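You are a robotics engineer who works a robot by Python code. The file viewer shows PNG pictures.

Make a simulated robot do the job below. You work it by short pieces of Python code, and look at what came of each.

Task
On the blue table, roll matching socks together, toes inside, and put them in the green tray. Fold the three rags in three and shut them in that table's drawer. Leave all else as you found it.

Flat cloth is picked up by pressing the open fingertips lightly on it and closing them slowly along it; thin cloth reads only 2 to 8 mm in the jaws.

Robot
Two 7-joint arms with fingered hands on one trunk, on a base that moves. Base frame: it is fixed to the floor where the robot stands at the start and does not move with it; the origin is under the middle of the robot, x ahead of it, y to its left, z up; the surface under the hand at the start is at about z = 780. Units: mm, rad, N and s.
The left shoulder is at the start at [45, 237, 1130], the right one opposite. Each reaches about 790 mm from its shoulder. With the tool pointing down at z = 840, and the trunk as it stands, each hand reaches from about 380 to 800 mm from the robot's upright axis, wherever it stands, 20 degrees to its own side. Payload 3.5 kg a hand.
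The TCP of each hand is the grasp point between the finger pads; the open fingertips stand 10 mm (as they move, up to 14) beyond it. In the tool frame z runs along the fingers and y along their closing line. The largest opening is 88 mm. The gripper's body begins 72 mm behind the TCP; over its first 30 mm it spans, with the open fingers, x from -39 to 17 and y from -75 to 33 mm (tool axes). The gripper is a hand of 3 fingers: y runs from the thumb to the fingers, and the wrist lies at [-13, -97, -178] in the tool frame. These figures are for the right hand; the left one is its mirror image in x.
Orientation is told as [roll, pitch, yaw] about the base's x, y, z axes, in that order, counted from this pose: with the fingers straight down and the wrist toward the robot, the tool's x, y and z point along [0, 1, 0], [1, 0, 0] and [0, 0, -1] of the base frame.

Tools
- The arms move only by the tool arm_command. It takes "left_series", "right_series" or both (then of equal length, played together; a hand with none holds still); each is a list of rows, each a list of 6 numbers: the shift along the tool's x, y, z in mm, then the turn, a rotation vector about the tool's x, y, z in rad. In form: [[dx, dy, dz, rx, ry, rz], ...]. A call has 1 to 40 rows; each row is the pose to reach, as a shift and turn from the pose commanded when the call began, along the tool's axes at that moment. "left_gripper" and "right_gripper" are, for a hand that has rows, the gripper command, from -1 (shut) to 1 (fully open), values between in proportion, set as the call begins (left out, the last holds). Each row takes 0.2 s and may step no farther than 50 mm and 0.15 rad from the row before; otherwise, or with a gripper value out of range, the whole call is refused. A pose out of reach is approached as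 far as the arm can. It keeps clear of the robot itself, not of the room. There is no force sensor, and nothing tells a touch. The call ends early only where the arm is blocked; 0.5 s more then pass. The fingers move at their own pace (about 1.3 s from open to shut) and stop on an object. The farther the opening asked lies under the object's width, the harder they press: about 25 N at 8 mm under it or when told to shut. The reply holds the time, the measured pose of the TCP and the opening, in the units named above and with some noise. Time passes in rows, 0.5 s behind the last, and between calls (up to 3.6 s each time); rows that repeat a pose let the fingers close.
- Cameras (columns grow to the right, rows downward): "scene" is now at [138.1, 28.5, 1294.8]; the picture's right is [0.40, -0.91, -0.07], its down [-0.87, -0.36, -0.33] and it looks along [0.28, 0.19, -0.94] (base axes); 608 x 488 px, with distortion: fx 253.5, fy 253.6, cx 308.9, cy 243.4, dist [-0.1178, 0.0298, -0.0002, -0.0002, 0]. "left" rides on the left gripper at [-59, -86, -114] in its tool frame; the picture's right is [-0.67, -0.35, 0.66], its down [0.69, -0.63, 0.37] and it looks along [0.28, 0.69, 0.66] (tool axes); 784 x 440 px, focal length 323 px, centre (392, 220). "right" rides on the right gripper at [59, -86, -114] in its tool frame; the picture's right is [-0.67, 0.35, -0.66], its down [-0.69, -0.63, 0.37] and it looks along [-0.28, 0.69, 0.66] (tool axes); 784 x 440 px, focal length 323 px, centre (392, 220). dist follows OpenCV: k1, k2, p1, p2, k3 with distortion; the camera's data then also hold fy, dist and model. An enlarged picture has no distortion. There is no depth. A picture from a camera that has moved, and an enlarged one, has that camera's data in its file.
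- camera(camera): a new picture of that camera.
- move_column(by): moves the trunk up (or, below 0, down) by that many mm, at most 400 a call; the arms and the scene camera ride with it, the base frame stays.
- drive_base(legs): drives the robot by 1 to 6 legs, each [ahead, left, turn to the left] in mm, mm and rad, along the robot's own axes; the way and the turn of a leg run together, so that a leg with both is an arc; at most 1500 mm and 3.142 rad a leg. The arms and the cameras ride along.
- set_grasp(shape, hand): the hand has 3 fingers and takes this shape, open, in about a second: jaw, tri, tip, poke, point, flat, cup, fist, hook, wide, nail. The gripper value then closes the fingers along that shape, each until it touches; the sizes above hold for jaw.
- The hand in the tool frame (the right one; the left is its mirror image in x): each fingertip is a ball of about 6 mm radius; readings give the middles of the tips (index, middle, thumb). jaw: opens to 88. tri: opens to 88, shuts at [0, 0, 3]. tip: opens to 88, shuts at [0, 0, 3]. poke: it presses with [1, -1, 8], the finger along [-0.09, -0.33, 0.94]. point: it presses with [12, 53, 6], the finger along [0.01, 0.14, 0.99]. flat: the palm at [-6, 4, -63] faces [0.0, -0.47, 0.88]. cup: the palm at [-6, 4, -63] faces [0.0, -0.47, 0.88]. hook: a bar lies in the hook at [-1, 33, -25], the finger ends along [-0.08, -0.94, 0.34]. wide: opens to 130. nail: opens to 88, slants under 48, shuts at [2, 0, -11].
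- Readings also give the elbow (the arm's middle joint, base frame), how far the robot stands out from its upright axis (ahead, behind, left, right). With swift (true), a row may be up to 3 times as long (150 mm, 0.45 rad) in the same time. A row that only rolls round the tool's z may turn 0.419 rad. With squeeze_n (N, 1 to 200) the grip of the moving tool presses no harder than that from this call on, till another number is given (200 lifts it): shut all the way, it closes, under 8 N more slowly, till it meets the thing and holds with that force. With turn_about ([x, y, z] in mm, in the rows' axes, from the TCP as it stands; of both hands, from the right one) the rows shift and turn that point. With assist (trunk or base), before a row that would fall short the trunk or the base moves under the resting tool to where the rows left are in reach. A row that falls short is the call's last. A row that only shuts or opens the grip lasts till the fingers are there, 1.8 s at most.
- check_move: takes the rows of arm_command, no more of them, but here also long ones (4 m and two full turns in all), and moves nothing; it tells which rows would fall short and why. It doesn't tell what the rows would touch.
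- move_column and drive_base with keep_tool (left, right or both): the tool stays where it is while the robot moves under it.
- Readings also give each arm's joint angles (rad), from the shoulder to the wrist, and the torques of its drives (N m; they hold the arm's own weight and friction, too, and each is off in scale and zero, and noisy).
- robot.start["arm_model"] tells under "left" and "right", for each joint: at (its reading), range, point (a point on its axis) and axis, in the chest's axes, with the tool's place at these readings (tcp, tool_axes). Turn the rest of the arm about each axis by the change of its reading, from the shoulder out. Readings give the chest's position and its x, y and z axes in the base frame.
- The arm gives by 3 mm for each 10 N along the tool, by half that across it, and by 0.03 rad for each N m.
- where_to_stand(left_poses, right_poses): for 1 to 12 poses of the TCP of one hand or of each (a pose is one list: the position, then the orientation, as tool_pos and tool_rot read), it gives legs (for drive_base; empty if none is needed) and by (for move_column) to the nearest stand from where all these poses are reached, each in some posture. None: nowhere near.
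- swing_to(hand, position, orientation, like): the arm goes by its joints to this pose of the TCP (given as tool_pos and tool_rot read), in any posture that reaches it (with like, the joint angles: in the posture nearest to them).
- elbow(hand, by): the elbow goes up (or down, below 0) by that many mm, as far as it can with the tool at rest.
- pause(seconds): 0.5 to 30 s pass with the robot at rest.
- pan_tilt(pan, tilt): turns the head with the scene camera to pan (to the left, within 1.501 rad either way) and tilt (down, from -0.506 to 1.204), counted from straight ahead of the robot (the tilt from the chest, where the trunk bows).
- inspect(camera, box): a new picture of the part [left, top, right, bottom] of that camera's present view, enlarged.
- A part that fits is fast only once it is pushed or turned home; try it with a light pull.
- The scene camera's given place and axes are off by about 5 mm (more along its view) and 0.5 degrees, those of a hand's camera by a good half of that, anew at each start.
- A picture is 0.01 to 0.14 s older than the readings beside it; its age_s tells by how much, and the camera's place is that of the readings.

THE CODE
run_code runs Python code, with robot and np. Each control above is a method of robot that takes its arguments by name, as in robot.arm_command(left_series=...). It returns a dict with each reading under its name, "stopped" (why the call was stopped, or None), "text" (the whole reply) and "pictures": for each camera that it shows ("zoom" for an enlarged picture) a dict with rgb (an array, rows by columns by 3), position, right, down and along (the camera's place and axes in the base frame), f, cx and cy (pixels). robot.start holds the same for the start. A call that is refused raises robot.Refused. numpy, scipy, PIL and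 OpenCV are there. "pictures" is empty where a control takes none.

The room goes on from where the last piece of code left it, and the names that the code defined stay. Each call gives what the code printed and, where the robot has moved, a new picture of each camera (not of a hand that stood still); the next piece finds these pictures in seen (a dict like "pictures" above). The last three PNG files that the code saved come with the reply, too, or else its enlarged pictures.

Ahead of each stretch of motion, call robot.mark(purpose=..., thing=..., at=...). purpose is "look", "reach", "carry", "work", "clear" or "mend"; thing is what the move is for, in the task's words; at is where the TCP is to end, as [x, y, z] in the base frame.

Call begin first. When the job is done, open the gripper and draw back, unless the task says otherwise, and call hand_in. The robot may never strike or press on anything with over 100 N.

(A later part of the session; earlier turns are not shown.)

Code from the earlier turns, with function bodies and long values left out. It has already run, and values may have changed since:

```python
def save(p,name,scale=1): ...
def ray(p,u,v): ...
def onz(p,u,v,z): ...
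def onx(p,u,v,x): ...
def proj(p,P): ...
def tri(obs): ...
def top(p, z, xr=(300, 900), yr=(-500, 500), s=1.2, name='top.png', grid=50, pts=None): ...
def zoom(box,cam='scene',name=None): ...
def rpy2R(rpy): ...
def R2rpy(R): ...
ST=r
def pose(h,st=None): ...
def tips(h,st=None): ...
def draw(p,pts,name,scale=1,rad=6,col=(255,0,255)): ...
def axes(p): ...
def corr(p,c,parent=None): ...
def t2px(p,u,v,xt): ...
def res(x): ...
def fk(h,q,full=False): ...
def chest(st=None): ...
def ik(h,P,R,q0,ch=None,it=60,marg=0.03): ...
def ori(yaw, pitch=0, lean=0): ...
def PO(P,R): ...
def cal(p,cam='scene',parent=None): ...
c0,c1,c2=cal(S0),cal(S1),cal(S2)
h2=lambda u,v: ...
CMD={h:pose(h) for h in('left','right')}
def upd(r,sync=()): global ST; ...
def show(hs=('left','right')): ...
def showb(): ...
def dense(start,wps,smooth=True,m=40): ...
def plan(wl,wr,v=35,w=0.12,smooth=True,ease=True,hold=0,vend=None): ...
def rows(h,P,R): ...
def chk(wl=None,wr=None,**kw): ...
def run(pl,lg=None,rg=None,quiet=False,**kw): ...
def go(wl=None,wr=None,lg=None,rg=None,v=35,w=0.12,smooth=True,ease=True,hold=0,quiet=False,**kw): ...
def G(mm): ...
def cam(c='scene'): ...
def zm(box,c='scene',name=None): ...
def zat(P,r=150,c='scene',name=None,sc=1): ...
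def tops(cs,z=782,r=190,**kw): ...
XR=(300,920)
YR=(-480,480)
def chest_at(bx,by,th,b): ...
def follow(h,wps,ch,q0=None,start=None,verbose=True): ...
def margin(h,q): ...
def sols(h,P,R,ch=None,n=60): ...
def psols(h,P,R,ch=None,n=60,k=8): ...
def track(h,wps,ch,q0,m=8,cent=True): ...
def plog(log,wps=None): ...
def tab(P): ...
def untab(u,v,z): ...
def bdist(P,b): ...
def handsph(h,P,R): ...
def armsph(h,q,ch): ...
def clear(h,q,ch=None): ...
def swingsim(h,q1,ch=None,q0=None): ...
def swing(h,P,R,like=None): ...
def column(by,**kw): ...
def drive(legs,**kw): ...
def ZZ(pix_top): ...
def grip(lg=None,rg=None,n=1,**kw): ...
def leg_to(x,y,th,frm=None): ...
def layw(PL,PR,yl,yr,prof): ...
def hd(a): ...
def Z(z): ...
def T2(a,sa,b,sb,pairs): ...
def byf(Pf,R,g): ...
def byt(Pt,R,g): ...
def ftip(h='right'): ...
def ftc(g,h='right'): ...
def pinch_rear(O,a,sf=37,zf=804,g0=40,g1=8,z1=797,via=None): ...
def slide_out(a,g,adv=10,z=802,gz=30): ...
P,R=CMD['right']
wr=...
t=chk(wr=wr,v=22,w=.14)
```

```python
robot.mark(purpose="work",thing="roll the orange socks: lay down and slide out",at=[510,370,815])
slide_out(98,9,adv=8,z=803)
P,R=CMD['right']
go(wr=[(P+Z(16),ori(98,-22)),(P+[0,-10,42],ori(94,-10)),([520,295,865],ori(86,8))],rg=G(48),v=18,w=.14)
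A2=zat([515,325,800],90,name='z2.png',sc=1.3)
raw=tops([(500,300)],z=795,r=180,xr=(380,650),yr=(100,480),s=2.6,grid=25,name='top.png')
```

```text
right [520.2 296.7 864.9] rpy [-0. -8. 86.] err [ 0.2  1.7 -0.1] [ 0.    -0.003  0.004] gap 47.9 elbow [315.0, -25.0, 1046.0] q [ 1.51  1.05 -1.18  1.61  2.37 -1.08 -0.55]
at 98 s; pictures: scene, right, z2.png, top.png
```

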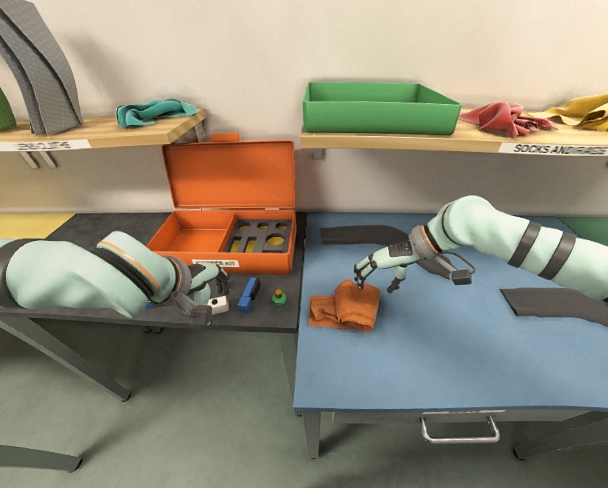

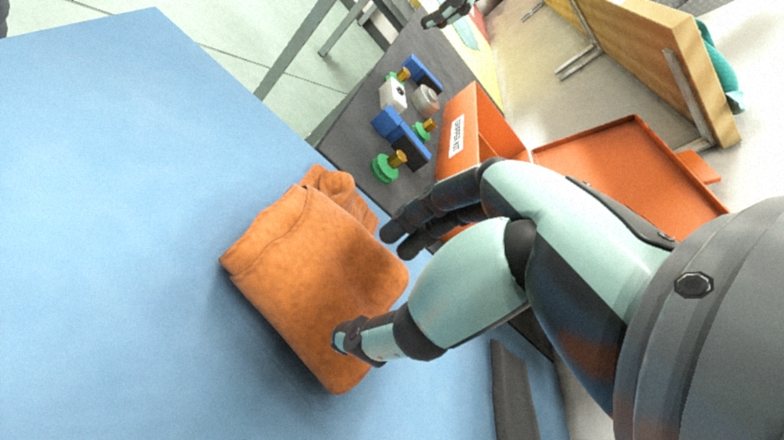

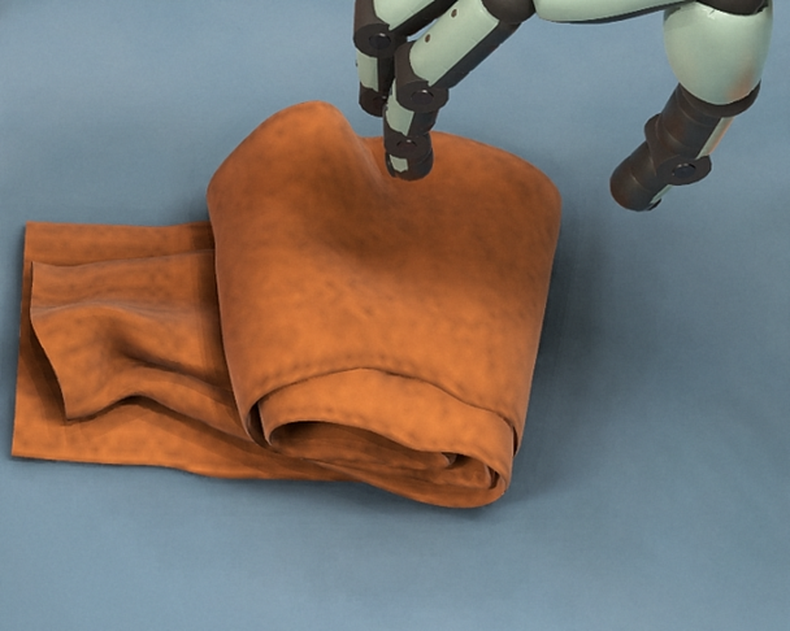

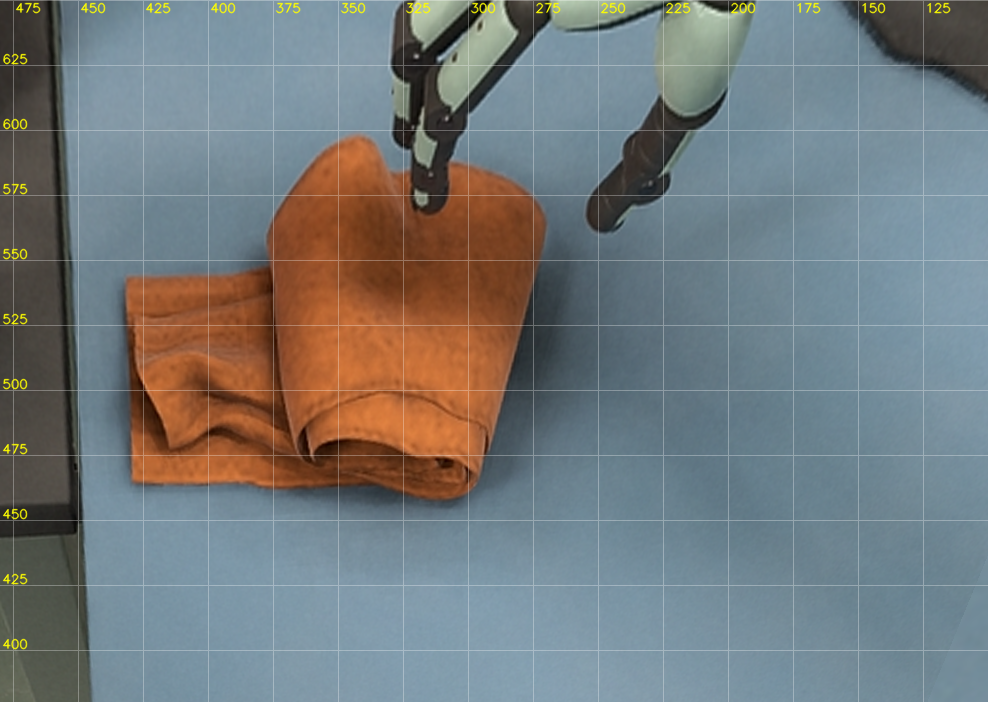

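```python
robot.mark(purpose="work",thing="roll the orange socks: pinch the rear edge",at=[520,318,799])
pinch_rear((513,284),81,sf=46,zf=808,g0=50,g1=11,z1=799)
A1=zat([520,335,800],90,name='z1.png',sc=1.3)
wr=[byf([518,300,803],ori(83,28),11),byf([516,262,804],ori(84,24),11),byf([516,264,822],ori(85,6),11),byf([514,296,843],ori(88,-22),11),byf([511,335,831],ori(92,-46),11),byf([510,356,806],ori(93,-48),11)]
t=chk(wr=wr,v=22,w=.14)
if 'short' not in t:
    robot.mark(purpose="work",thing="roll the orange socks: last turn",at=list(wr[-1][0]))
    go(wr=wr,v=22,w=.14); print(tips('right'))
    A1=zat([515,335,800],90,name='z2.png',sc=1.3)
    raw=tops([(500,300)],z=795,r=180,xr=(380,650),yr=(100,480),s=2.6,grid=25,name='top.png')
```

```text
right [515.9 317.1 798.5] rpy [  0. -30.  81.] err [-0.1  1.6  2. ] [ 0.003 -0.001 -0.002] gap 14.9 elbow [278.0, -37.0, 942.0] q [ 1.09  0.96 -0.94  1.59  2.46 -0.79 -1.  ]
[[512.415 330.12  801.611]
 [527.03  327.787 802.194]
 [513.866 308.195 790.304]]
15 rows: every row is in reach
right fingertips at the last pose, as now bent (base frame): [[503.0, 358.0, 807.0], [517.0, 359.0, 807.0], [509.0, 343.0, 825.0]]
right [509.1 352.  818.2] rpy [-0. 48. 93.] err [0.8 1.2 0.6] [-0.001 -0.002 -0.003] gap 8.6 elbow [373.0, 180.0, 1089.0] q [ 1.93  0.42 -1.66  1.21  2.25 -1.74  0.08]
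[[504.805 356.322 806.265]
 [517.659 357.518 807.464]
 [508.729 340.975 825.798]]
at 105 s; pictures: scene, right, z1.png, z2.png, top.png
```

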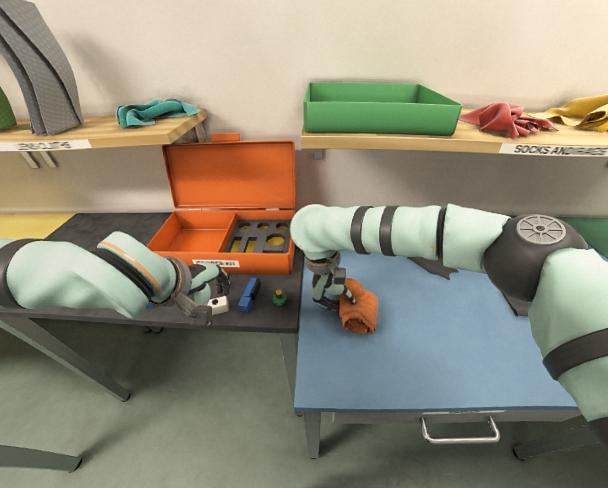

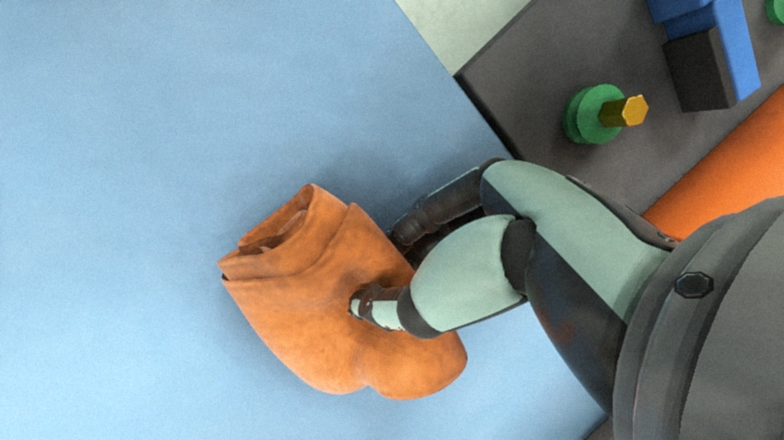

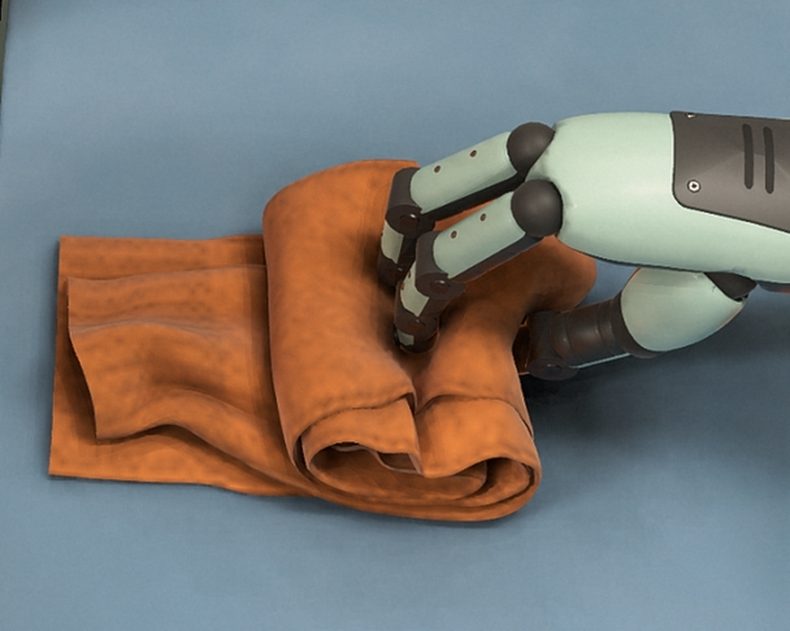

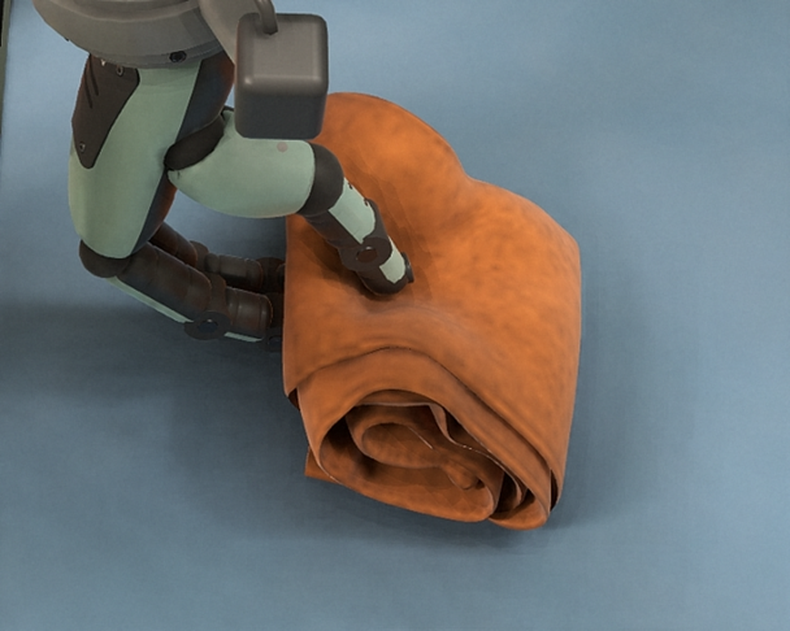

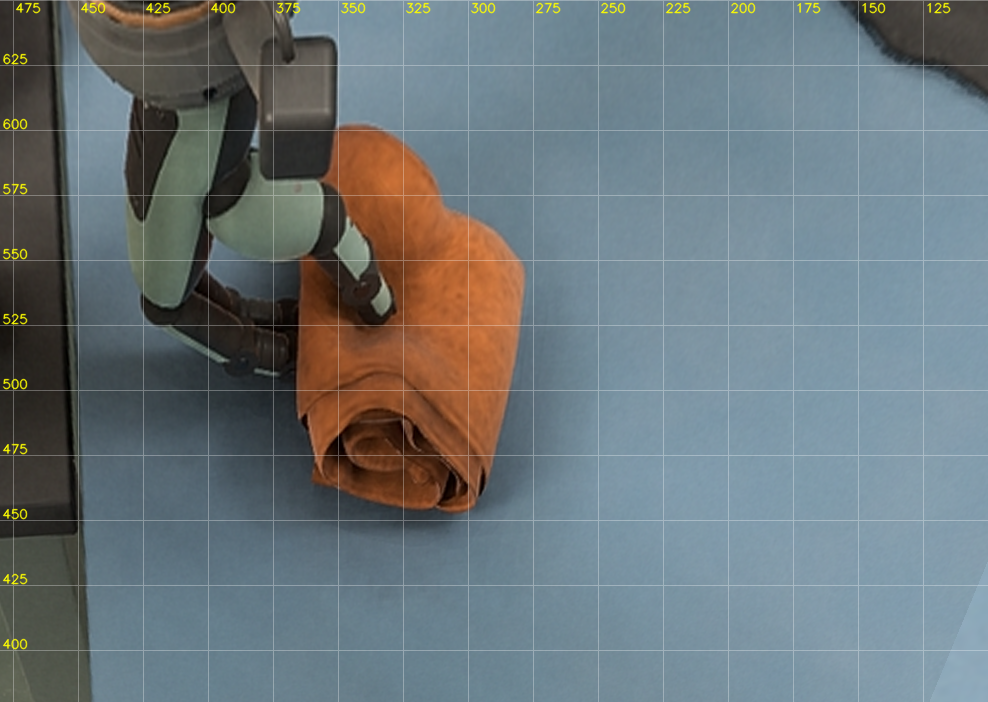

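```python
robot.mark(purpose="work",thing="roll the orange socks: lay down and slide out",at=[510,375,815])
slide_out(92,11,adv=8,z=800)
P,R=CMD['right']
go(wr=[(P+Z(18),ori(92,-22)),(P+[0,-10,40],ori(90,-10)),([515,335,856],ori(88,0))],rg=1,v=16,w=.14)
A2=zat([515,330,800],90,name='z2.png',sc=1.3)
raw=tops([(500,300)],z=795,r=180,xr=(380,650),yr=(100,480),s=2.6,grid=25,name='top.png')
```

```text
right [515.  335.9 856.8] rpy [ 0.  0. 88.] err [0.  0.9 0.8] [-0.002  0.002  0.   ] gap 86.1 elbow [340.0, 15.0, 1045.0] q [ 1.59  0.91 -1.21  1.57  2.23 -1.18 -0.33]
at 109 s; pictures: scene, right, z2.png, top.png
```

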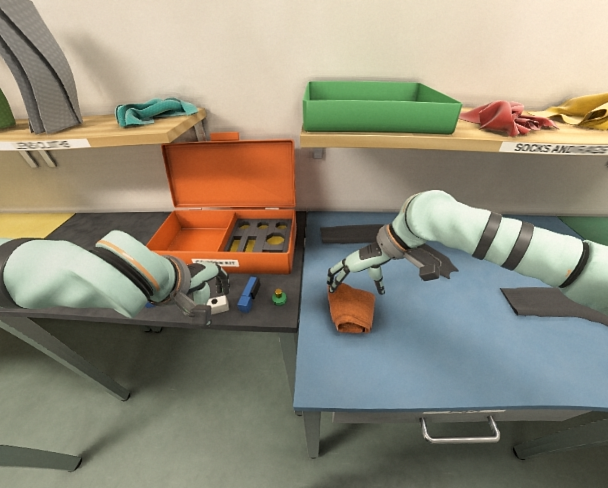

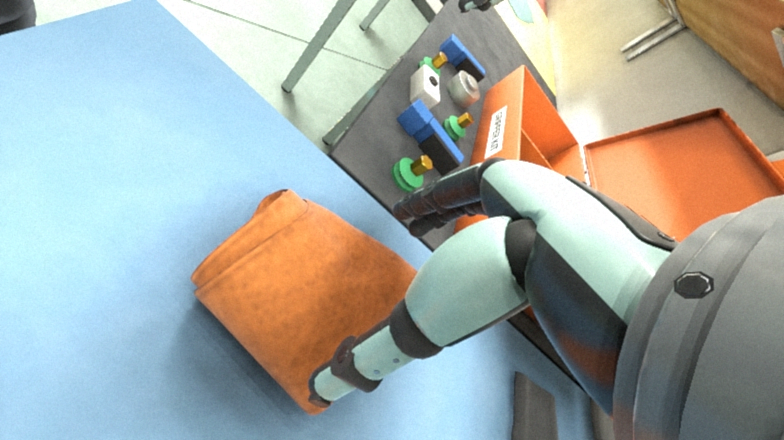

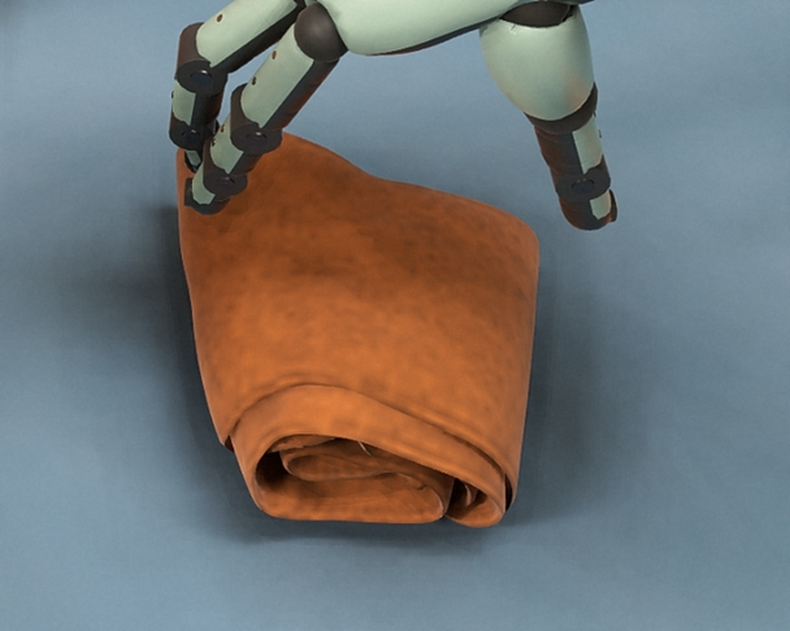

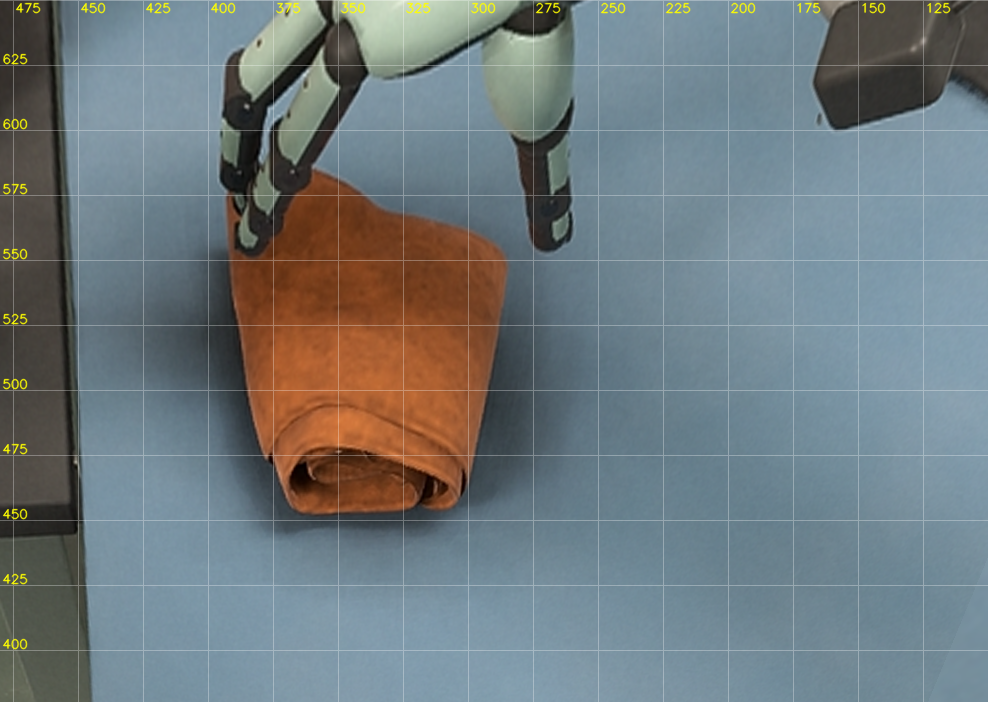

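```python
robot.mark(purpose="reach",thing="orange sock roll",at=[500,341,792])
go(wr=[([500,341,835],ori(90,2)),([500,341,792.5],ori(90,2))],v=16,quiet=True)
go(wr=[([500,341,792.5],ori(90,3))],rg=G(20),hold=5,squeeze_n=8); print(tips('right'))
A1=zat([505,340,800],90,name='z1.png',sc=1.2)
robot.mark(purpose="carry",thing="orange sock roll",at=[470,310,930])
go(wr=[([500,339,830],ori(88,3)),([470,310,930],ori(45,8))],v=25,w=.14)
A2=zat([470,310,920],100,name='z2.png',sc=1.2)
```

```text
right [500.2 342.4 793.1] rpy [ 0. -3. 90.] err [0.2 1.4 0.6] [-0.     0.002 -0.002] gap 22.4 elbow [333.0, 11.0, 1004.0] q [ 1.44  0.88 -1.21  1.59  2.14 -1.05 -0.46]
[[495.619 356.035 791.015]
 [509.523 359.554 790.27 ]
 [499.764 324.939 789.989]]
right [470.6 311.4 931.3] rpy [ 0. -8. 45.] err [0.6 1.4 1.3] [ 0.001 -0.001 -0.   ] gap 18.2 elbow [286.0, -51.0, 1117.0] q [ 1.76  1.26 -1.31  2.18  1.5  -0.97  0.99]
at 114 s; pictures: scene, right, z1.png, z2.png
```

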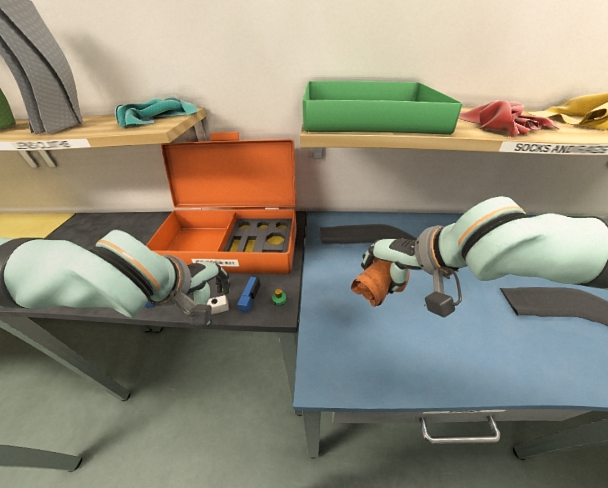

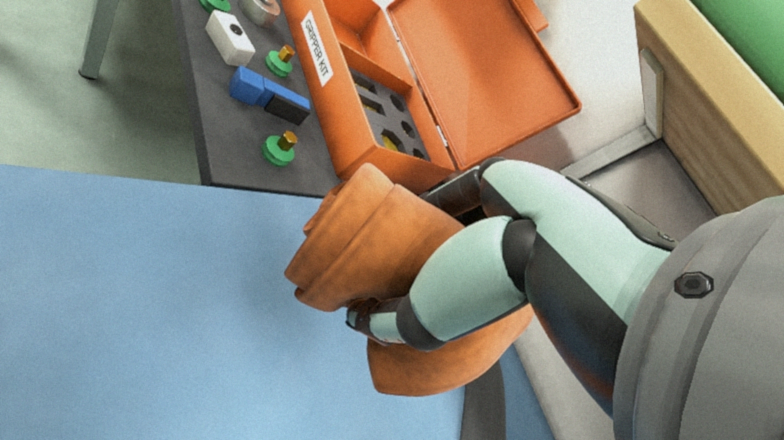

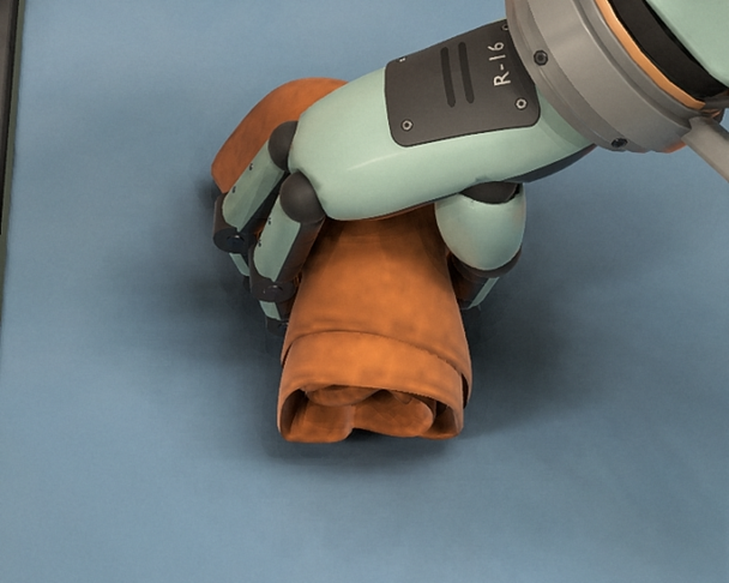

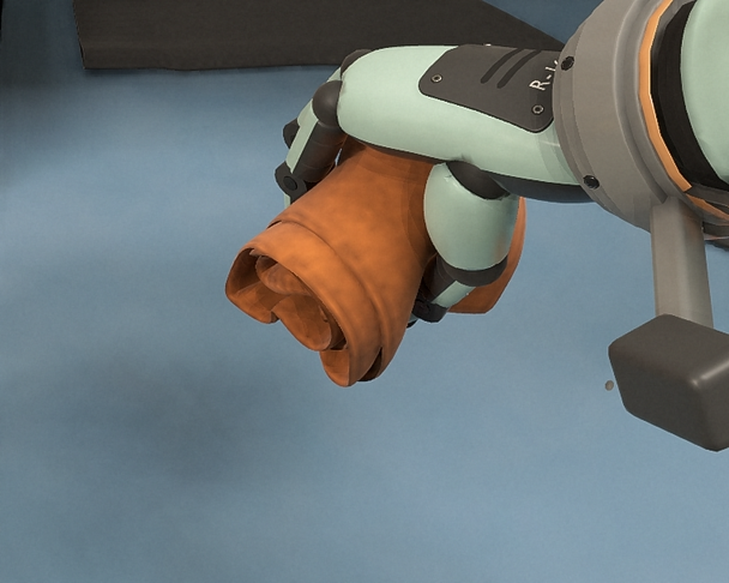

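```python
robot.mark(purpose="carry",thing="orange sock roll to the green tray",at=[500,450,1160])
column(230)
print(clear('left',np.array(ST['left_joint angles'])),clear('right',np.array(ST['right_joint angles'])))
```

```text
base [-33.2, 391.4, -0.004] chest [-58.3, 390.8, 1293.0] 1.4 travel [-368.0, 87.0] out [550.0, 250.0, 530.0, 480.0] head [0.099, 0.45] t 118.0
left [ 426.4  586.4 1130. ] rpy [ 0. -0. -5.] err [0. 0. 0.] [0. 0. 0.] gap 53.1 elbow [191.0, 858.0, 1335.0] q [ 1.32  1.26 -1.23  2.16  1.42 -1.44  1.65]
right [ 470.8  311.7 1159.2] rpy [-0. -8. 45.] err [0. 0. 0.] [0. 0. 0.] gap 18.2 elbow [239.0, -27.0, 1322.0] q [ 1.38  1.02 -1.19  1.86  1.56 -0.97  0.71]
{'table': 344, 'shelf': 211, 'tray': 218, 'wall': 420, 'obox': 144} {'table': 373, 'shelf': 163, 'tray': 154, 'wall': 402, 'obox': 214}
at 118 s; pictures: scene, right, left
```

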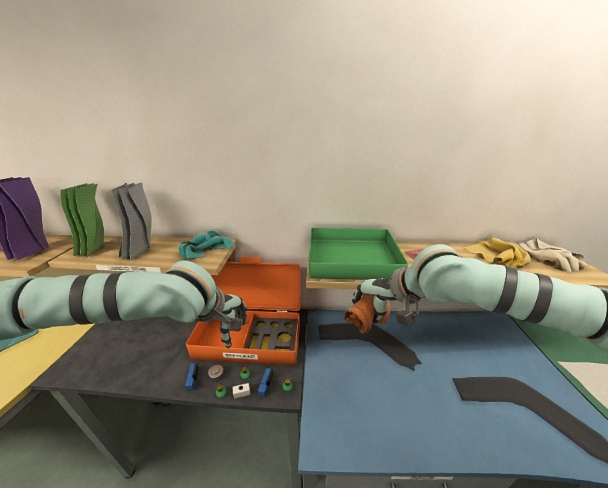

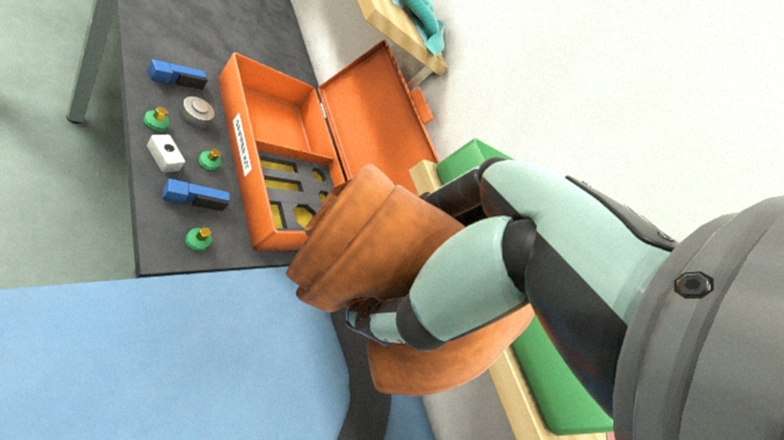

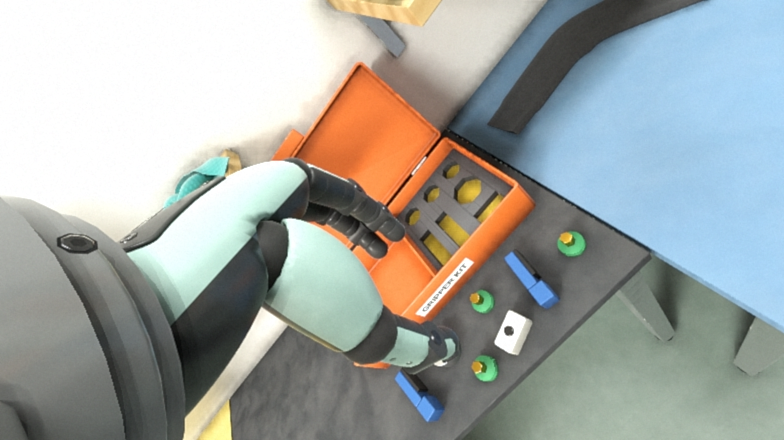

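```python
robot.mark(purpose="carry",thing="orange sock roll to the green tray",at=[750,366,1140])
drive([leg_to(5,385,0.3)])
wr=[([600,420,1235],ori(35,12)),([735,370,1232],ori(8,15)),([752,366,1185],ori(4,15))]
t=chk(wr=wr+[([752,366,1140],ori(4,15))],v=35,w=.14)
if 'short' not in t:
    go(wr=wr,v=35,w=.14)
    print(clear('right',np.array(ST['right_joint angles'])))
    A1=zat([770,330,1150],170,name='z1.png',sc=1.4)
```

```text
base [-0.9, 384.6, 0.301] chest [-19.7, 378.5, 1292.9] 1.3 travel [-367.0, 87.0] out [550.0, 260.0, 530.0, 480.0] head [0.099, 0.45] t 122.3
left [ 385.   709.4 1132. ] rpy [ 0. -0. 13.] err [0. 0. 0.] [0. 0. 0.] gap 53.1 elbow [80.0, 899.0, 1335.0] q [ 1.32  1.26 -1.23  2.16  1.43 -1.44  1.65]
right [ 508.2  459.9 1161.2] rpy [ 0. -8. 62.] err [0. 0. 0.] [0. 0. 0.] gap 18.2 elbow [389.0, 68.0, 1324.0] q [ 1.39  1.02 -1.2   1.86  1.57 -0.98  0.71]
12 rows: every row is in reach
right fingertips at the last pose, as now bent (base frame): [[766.0, 372.0, 1140.0], [769.0, 357.0, 1140.0], [735.0, 365.0, 1132.0]]
right [ 752.6  366.7 1185.2] rpy [  0. -15.   4.] err [0.6 0.7 0.2] [ 0.003 -0.    -0.001] gap 18.2 elbow [405.0, 141.9, 1332.0] q [ 1.52  0.8  -1.32  1.06  1.23 -1.16  1.35]
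{'table': 400, 'shelf': 60, 'tray': 4, 'wall': 118, 'obox': 190}
at 125 s; pictures: scene, right, left, z1.png
```

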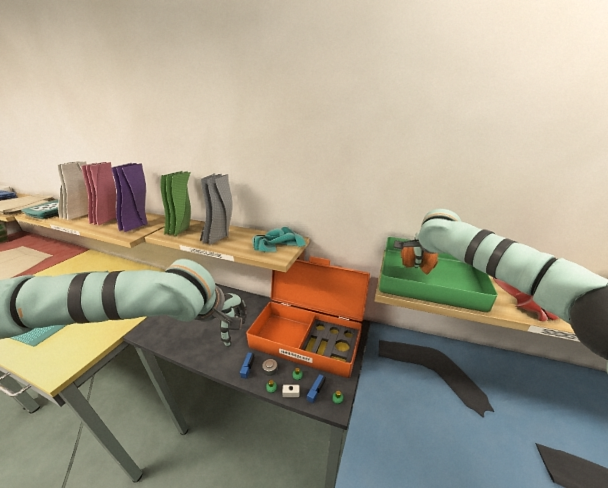

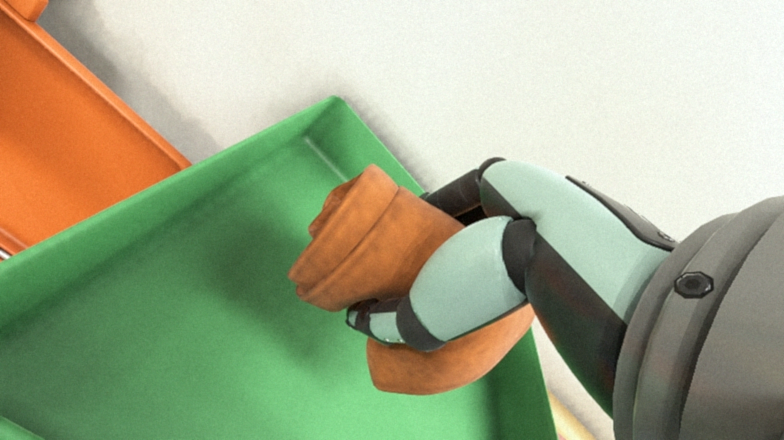

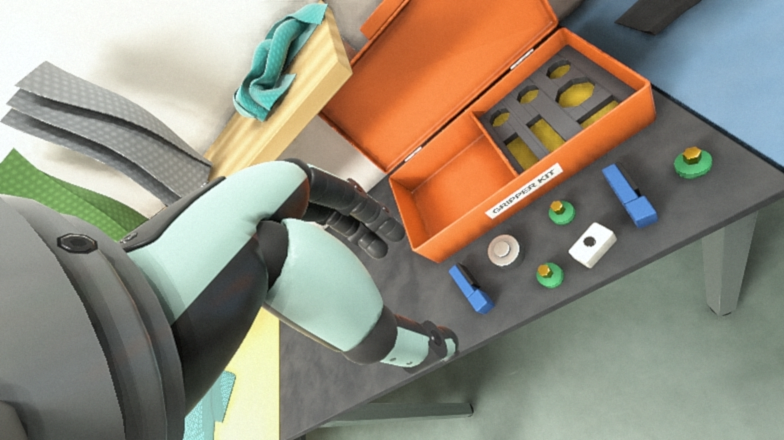

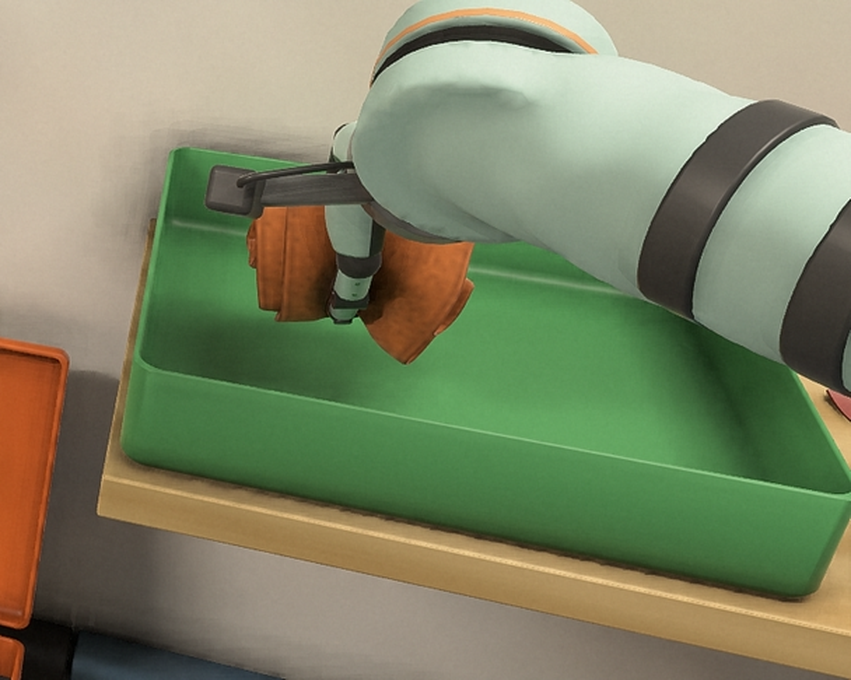

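```python
go(wr=[([750,377,1160],ori(3,10)),([746,377,1139],ori(3,8))],v=14,quiet=True)
robot.mark(purpose="clear",thing="orange sock roll",at=[690,330,1260])
go(wr=[([746,377,1142],ori(3,8))],rg=1,hold=5); print(tips('right'))
go(wr=[([746,377,1215],ori(3,10)),([690,330,1265],ori(10,12))],v=20)
A1=zat([750,370,1140],110,name='z1.png',sc=1.4); A2=zat([750,370,1140],100,'right',name='z2.png',sc=1.2)
```

```text
right [ 746.4  377.4 1141.5] rpy [-0. -8.  3.] err [ 0.4  0.4 -0.5] [-0.005  0.001 -0.001] gap 80.9 elbow [407.0, 169.0, 1314.0] q [ 1.49  0.69 -1.31  0.92  1.32 -1.19  1.28]
[[ 795.051  384.53  1146.661]
 [ 796.642  370.288 1145.639]
 [ 697.203  374.634 1133.547]]
right [ 690.6  330.2 1264.9] rpy [ -0. -12.  10.] err [ 0.6  0.2 -0.1] [-0.004  0.001 -0.001] gap 80.9 elbow [384.0, 73.0, 1373.0] q [ 1.56  1.06 -1.2   1.41  1.46 -1.36  1.31]
at 131 s; pictures: scene, right, z1.png, z2.png
```

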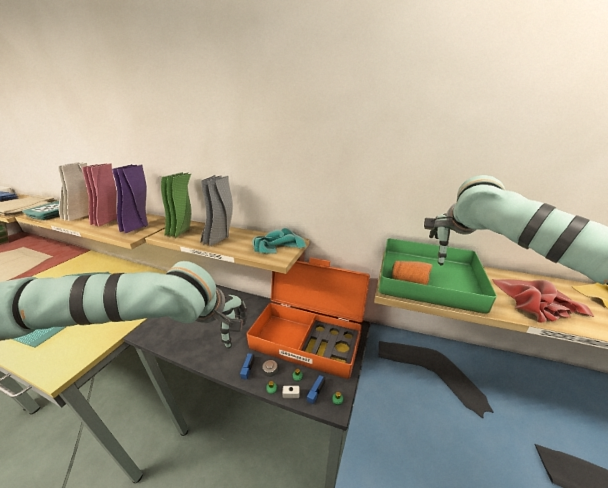

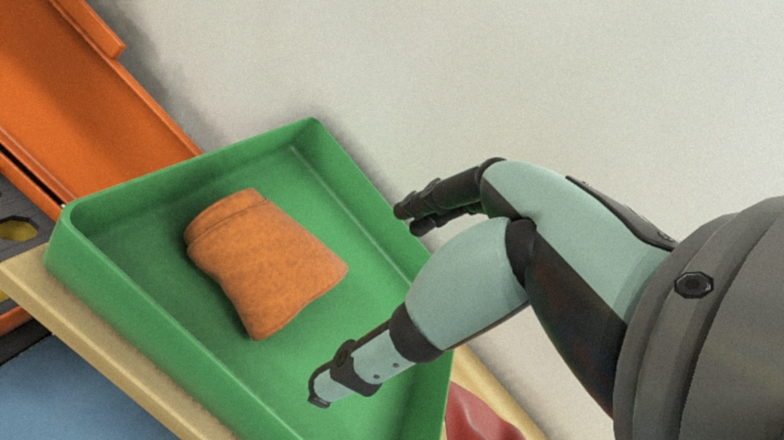

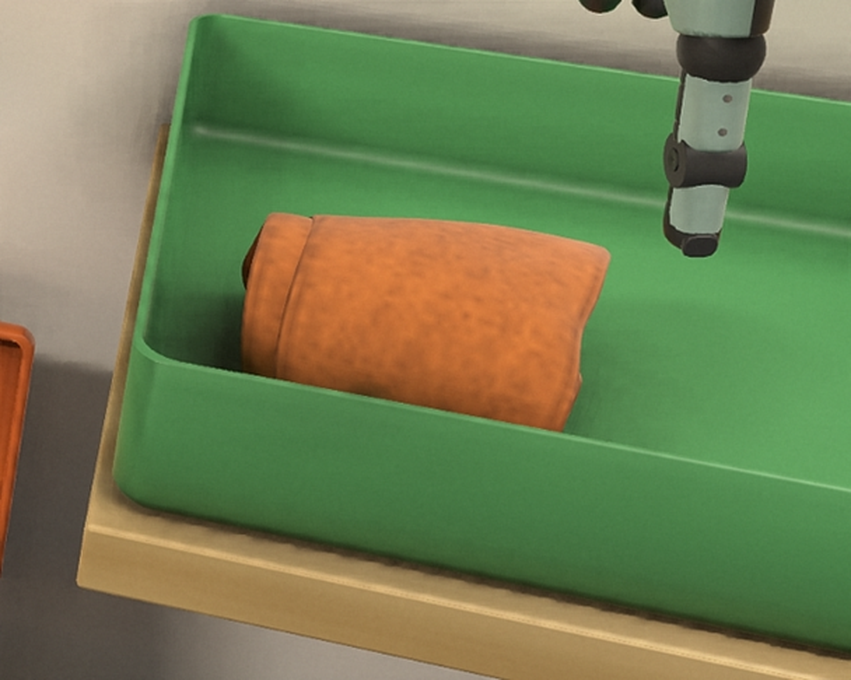

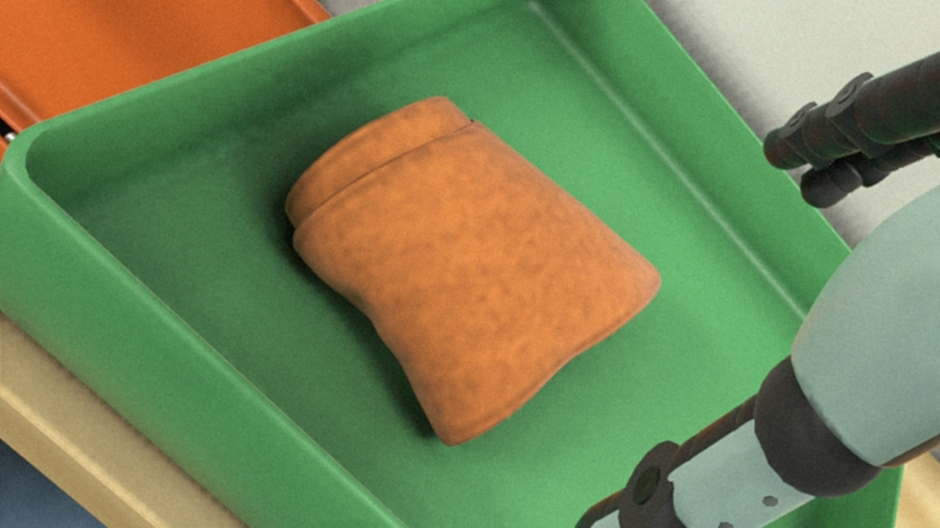

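```python
for a,b in [((790,650),(530,730)),((833,690),(570,713)),((853,745),(620,720)),((615,577),(345,885)),((790,650),(570,713))]: print(tri([(c0,*h2(*a)),(c1,*h2(*b))]))
print(ST['left_joint angles'])
TR=cam(); TRz=zat([790,-200,1140],330,name='z1.png',sc=1.5)
robot.mark(purpose="reach",thing="far dark sock",at=[560,60,860])
drive([leg_to(20,110,0.0)])
```

```text
(array([198.3, -88.2, 819.4]), [2.0, 2.0])
(array([ 177.3, -117.1,  875.4]), [0.9, 0.9])
(array([ 144.8, -144.4,  875.2]), [1.9, 1.9])
(array([191.5,  78.7, 877.6]), [1.5, 1.5])
(array([ 231.4, -170. ,  483.8]), [13.9, 13.9])
[1.316, 1.262, -1.229, 2.155, 1.419, -1.438, 1.649]
base [20.7, 107.0, -0.001] chest [-0.3, 106.5, 1295.8] 1.3 travel [-370.0, 84.0] out [700.0, 260.0, 530.0, 480.0] head [0.099, 0.45] t 135.5
left [ 484.2  303.7 1132.1] rpy [ 0. -0. -5.] err [0. 0. 0.] [0. 0. 0.] gap 53.1 elbow [248.0, 577.0, 1337.0] q [ 1.32  1.26 -1.23  2.16  1.42 -1.44  1.65]
right [ 664.3 -148.7 1264.6] rpy [ -0. -12.  -7.] err [0. 0. 0.] [0. 0. 0.] gap 80.9 elbow [295.0, -302.0, 1373.0] q [ 1.56  1.06 -1.2   1.41  1.47 -1.36  1.31]
at 135 s; pictures: scene, right, left, z1.png
```

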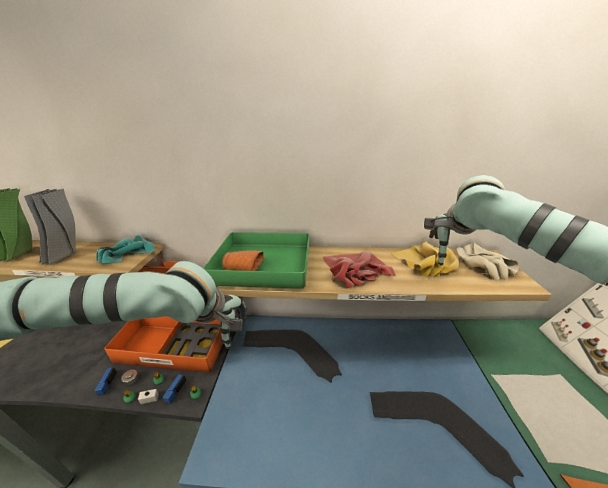

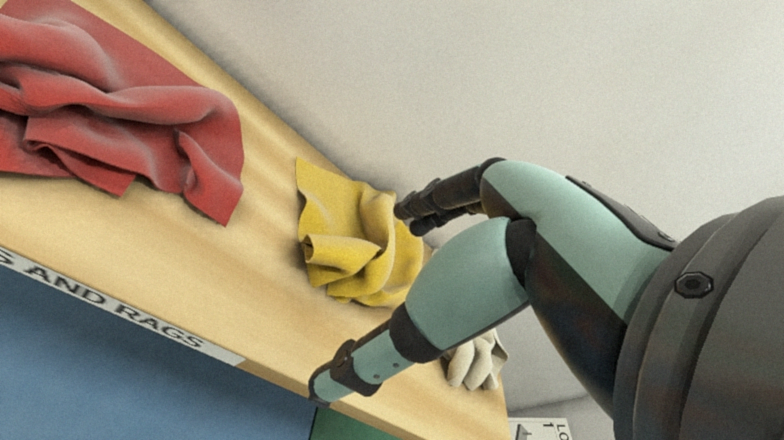

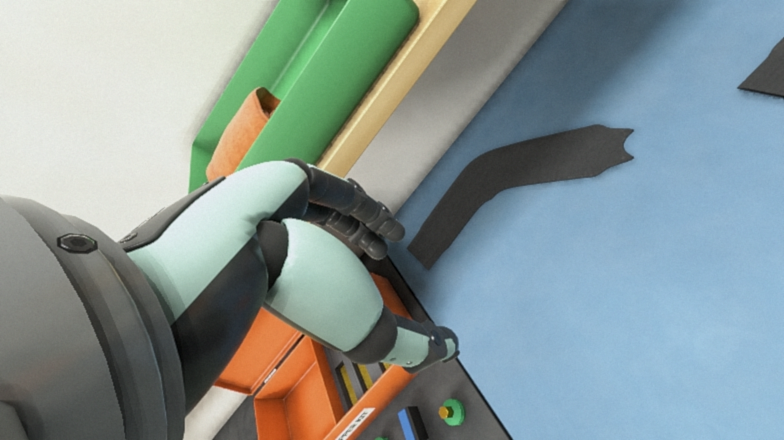

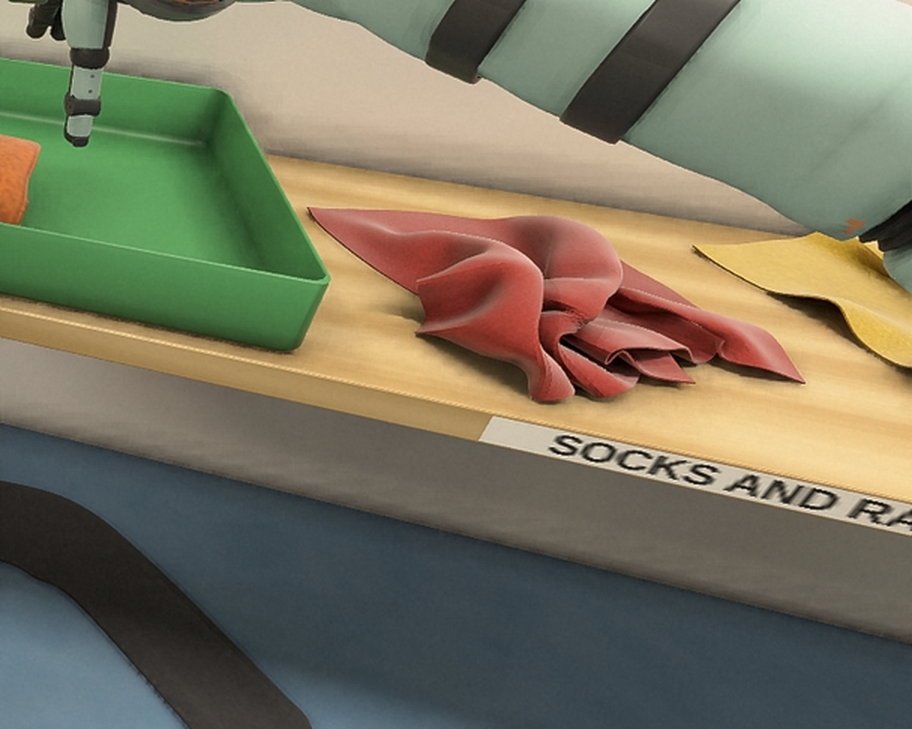

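```python
RG={}
RG['red_s']=zat([760,20,1135],110); RG['yel_s']=zat([820,-210,1135],110); RG['wh_s']=zat([830,-420,1135],110)
RG['red_r']=zat([760,20,1135],130,'right'); RG['yel_r']=zat([820,-210,1135],120,'right'); RG['all_r']=cam('right')
top([cam(),RG['red_s'],RG['yel_s'],RG['wh_s']],1125,xr=(640,960),yr=(-580,200),s=1.6,name='t1.png')
robot.mark(purpose="reach",thing="far dark sock",at=[560,70,860])
go([([520,340,1140],ori(2)),([560,385,1145],ori(7))],[([590,-60,1245],ori(15,6)),([560,70,1145],ori(44))],lg=G(32),rg=G(32),v=42,w=.14)
column(-285)
raw=tops([(740,230)],r=230,xr=XR,yr=YR,s=1.3,name='top.png')
```

```text
left [ 560.5  386.6 1144.5] rpy [-0.  0.  7.] err [ 0.5  1.6 -0.5] [-0.005  0.001 -0.002] gap 31.4 elbow [245.0, 579.0, 1338.0] q [ 1.31  1.27 -1.2   1.82  1.49 -1.38  1.48]
right [ 560.7   71.6 1144.5] rpy [ 0.  0. 44.] err [ 0.7  1.6 -0.5] [ 0.    -0.    -0.002] gap 32.0 elbow [335.0, -243.0, 1307.0] q [ 1.41  0.76 -1.16  1.57  1.66 -1.2   0.7 ]
base [20.7, 107.2, -0.001] chest [99.6, 109.2, 991.6] 20.6 travel [-85.0, 369.0] out [590.0, 260.0, 580.0, 450.0] head [0.099, 0.45] t 144.6
left [559.2 386.3 861.2] rpy [-0. -0.  7.] err [0. 0. 0.] [0. 0. 0.] gap 31.4 elbow [283.0, 616.0, 1029.0] q [ 1.37  1.6  -0.82  2.24  1.63 -1.59  1.68]
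right [559.6  71.3 862. ] rpy [-0.  0. 44.] err [0. 0. 0.] [0. 0. 0.] gap 32.0 elbow [419.0, -280.0, 1002.0] q [ 1.72  1.01 -1.06  2.03  1.66 -1.41  1.09]
at 145 s; pictures: scene, right, left, t1.png, top.png
```

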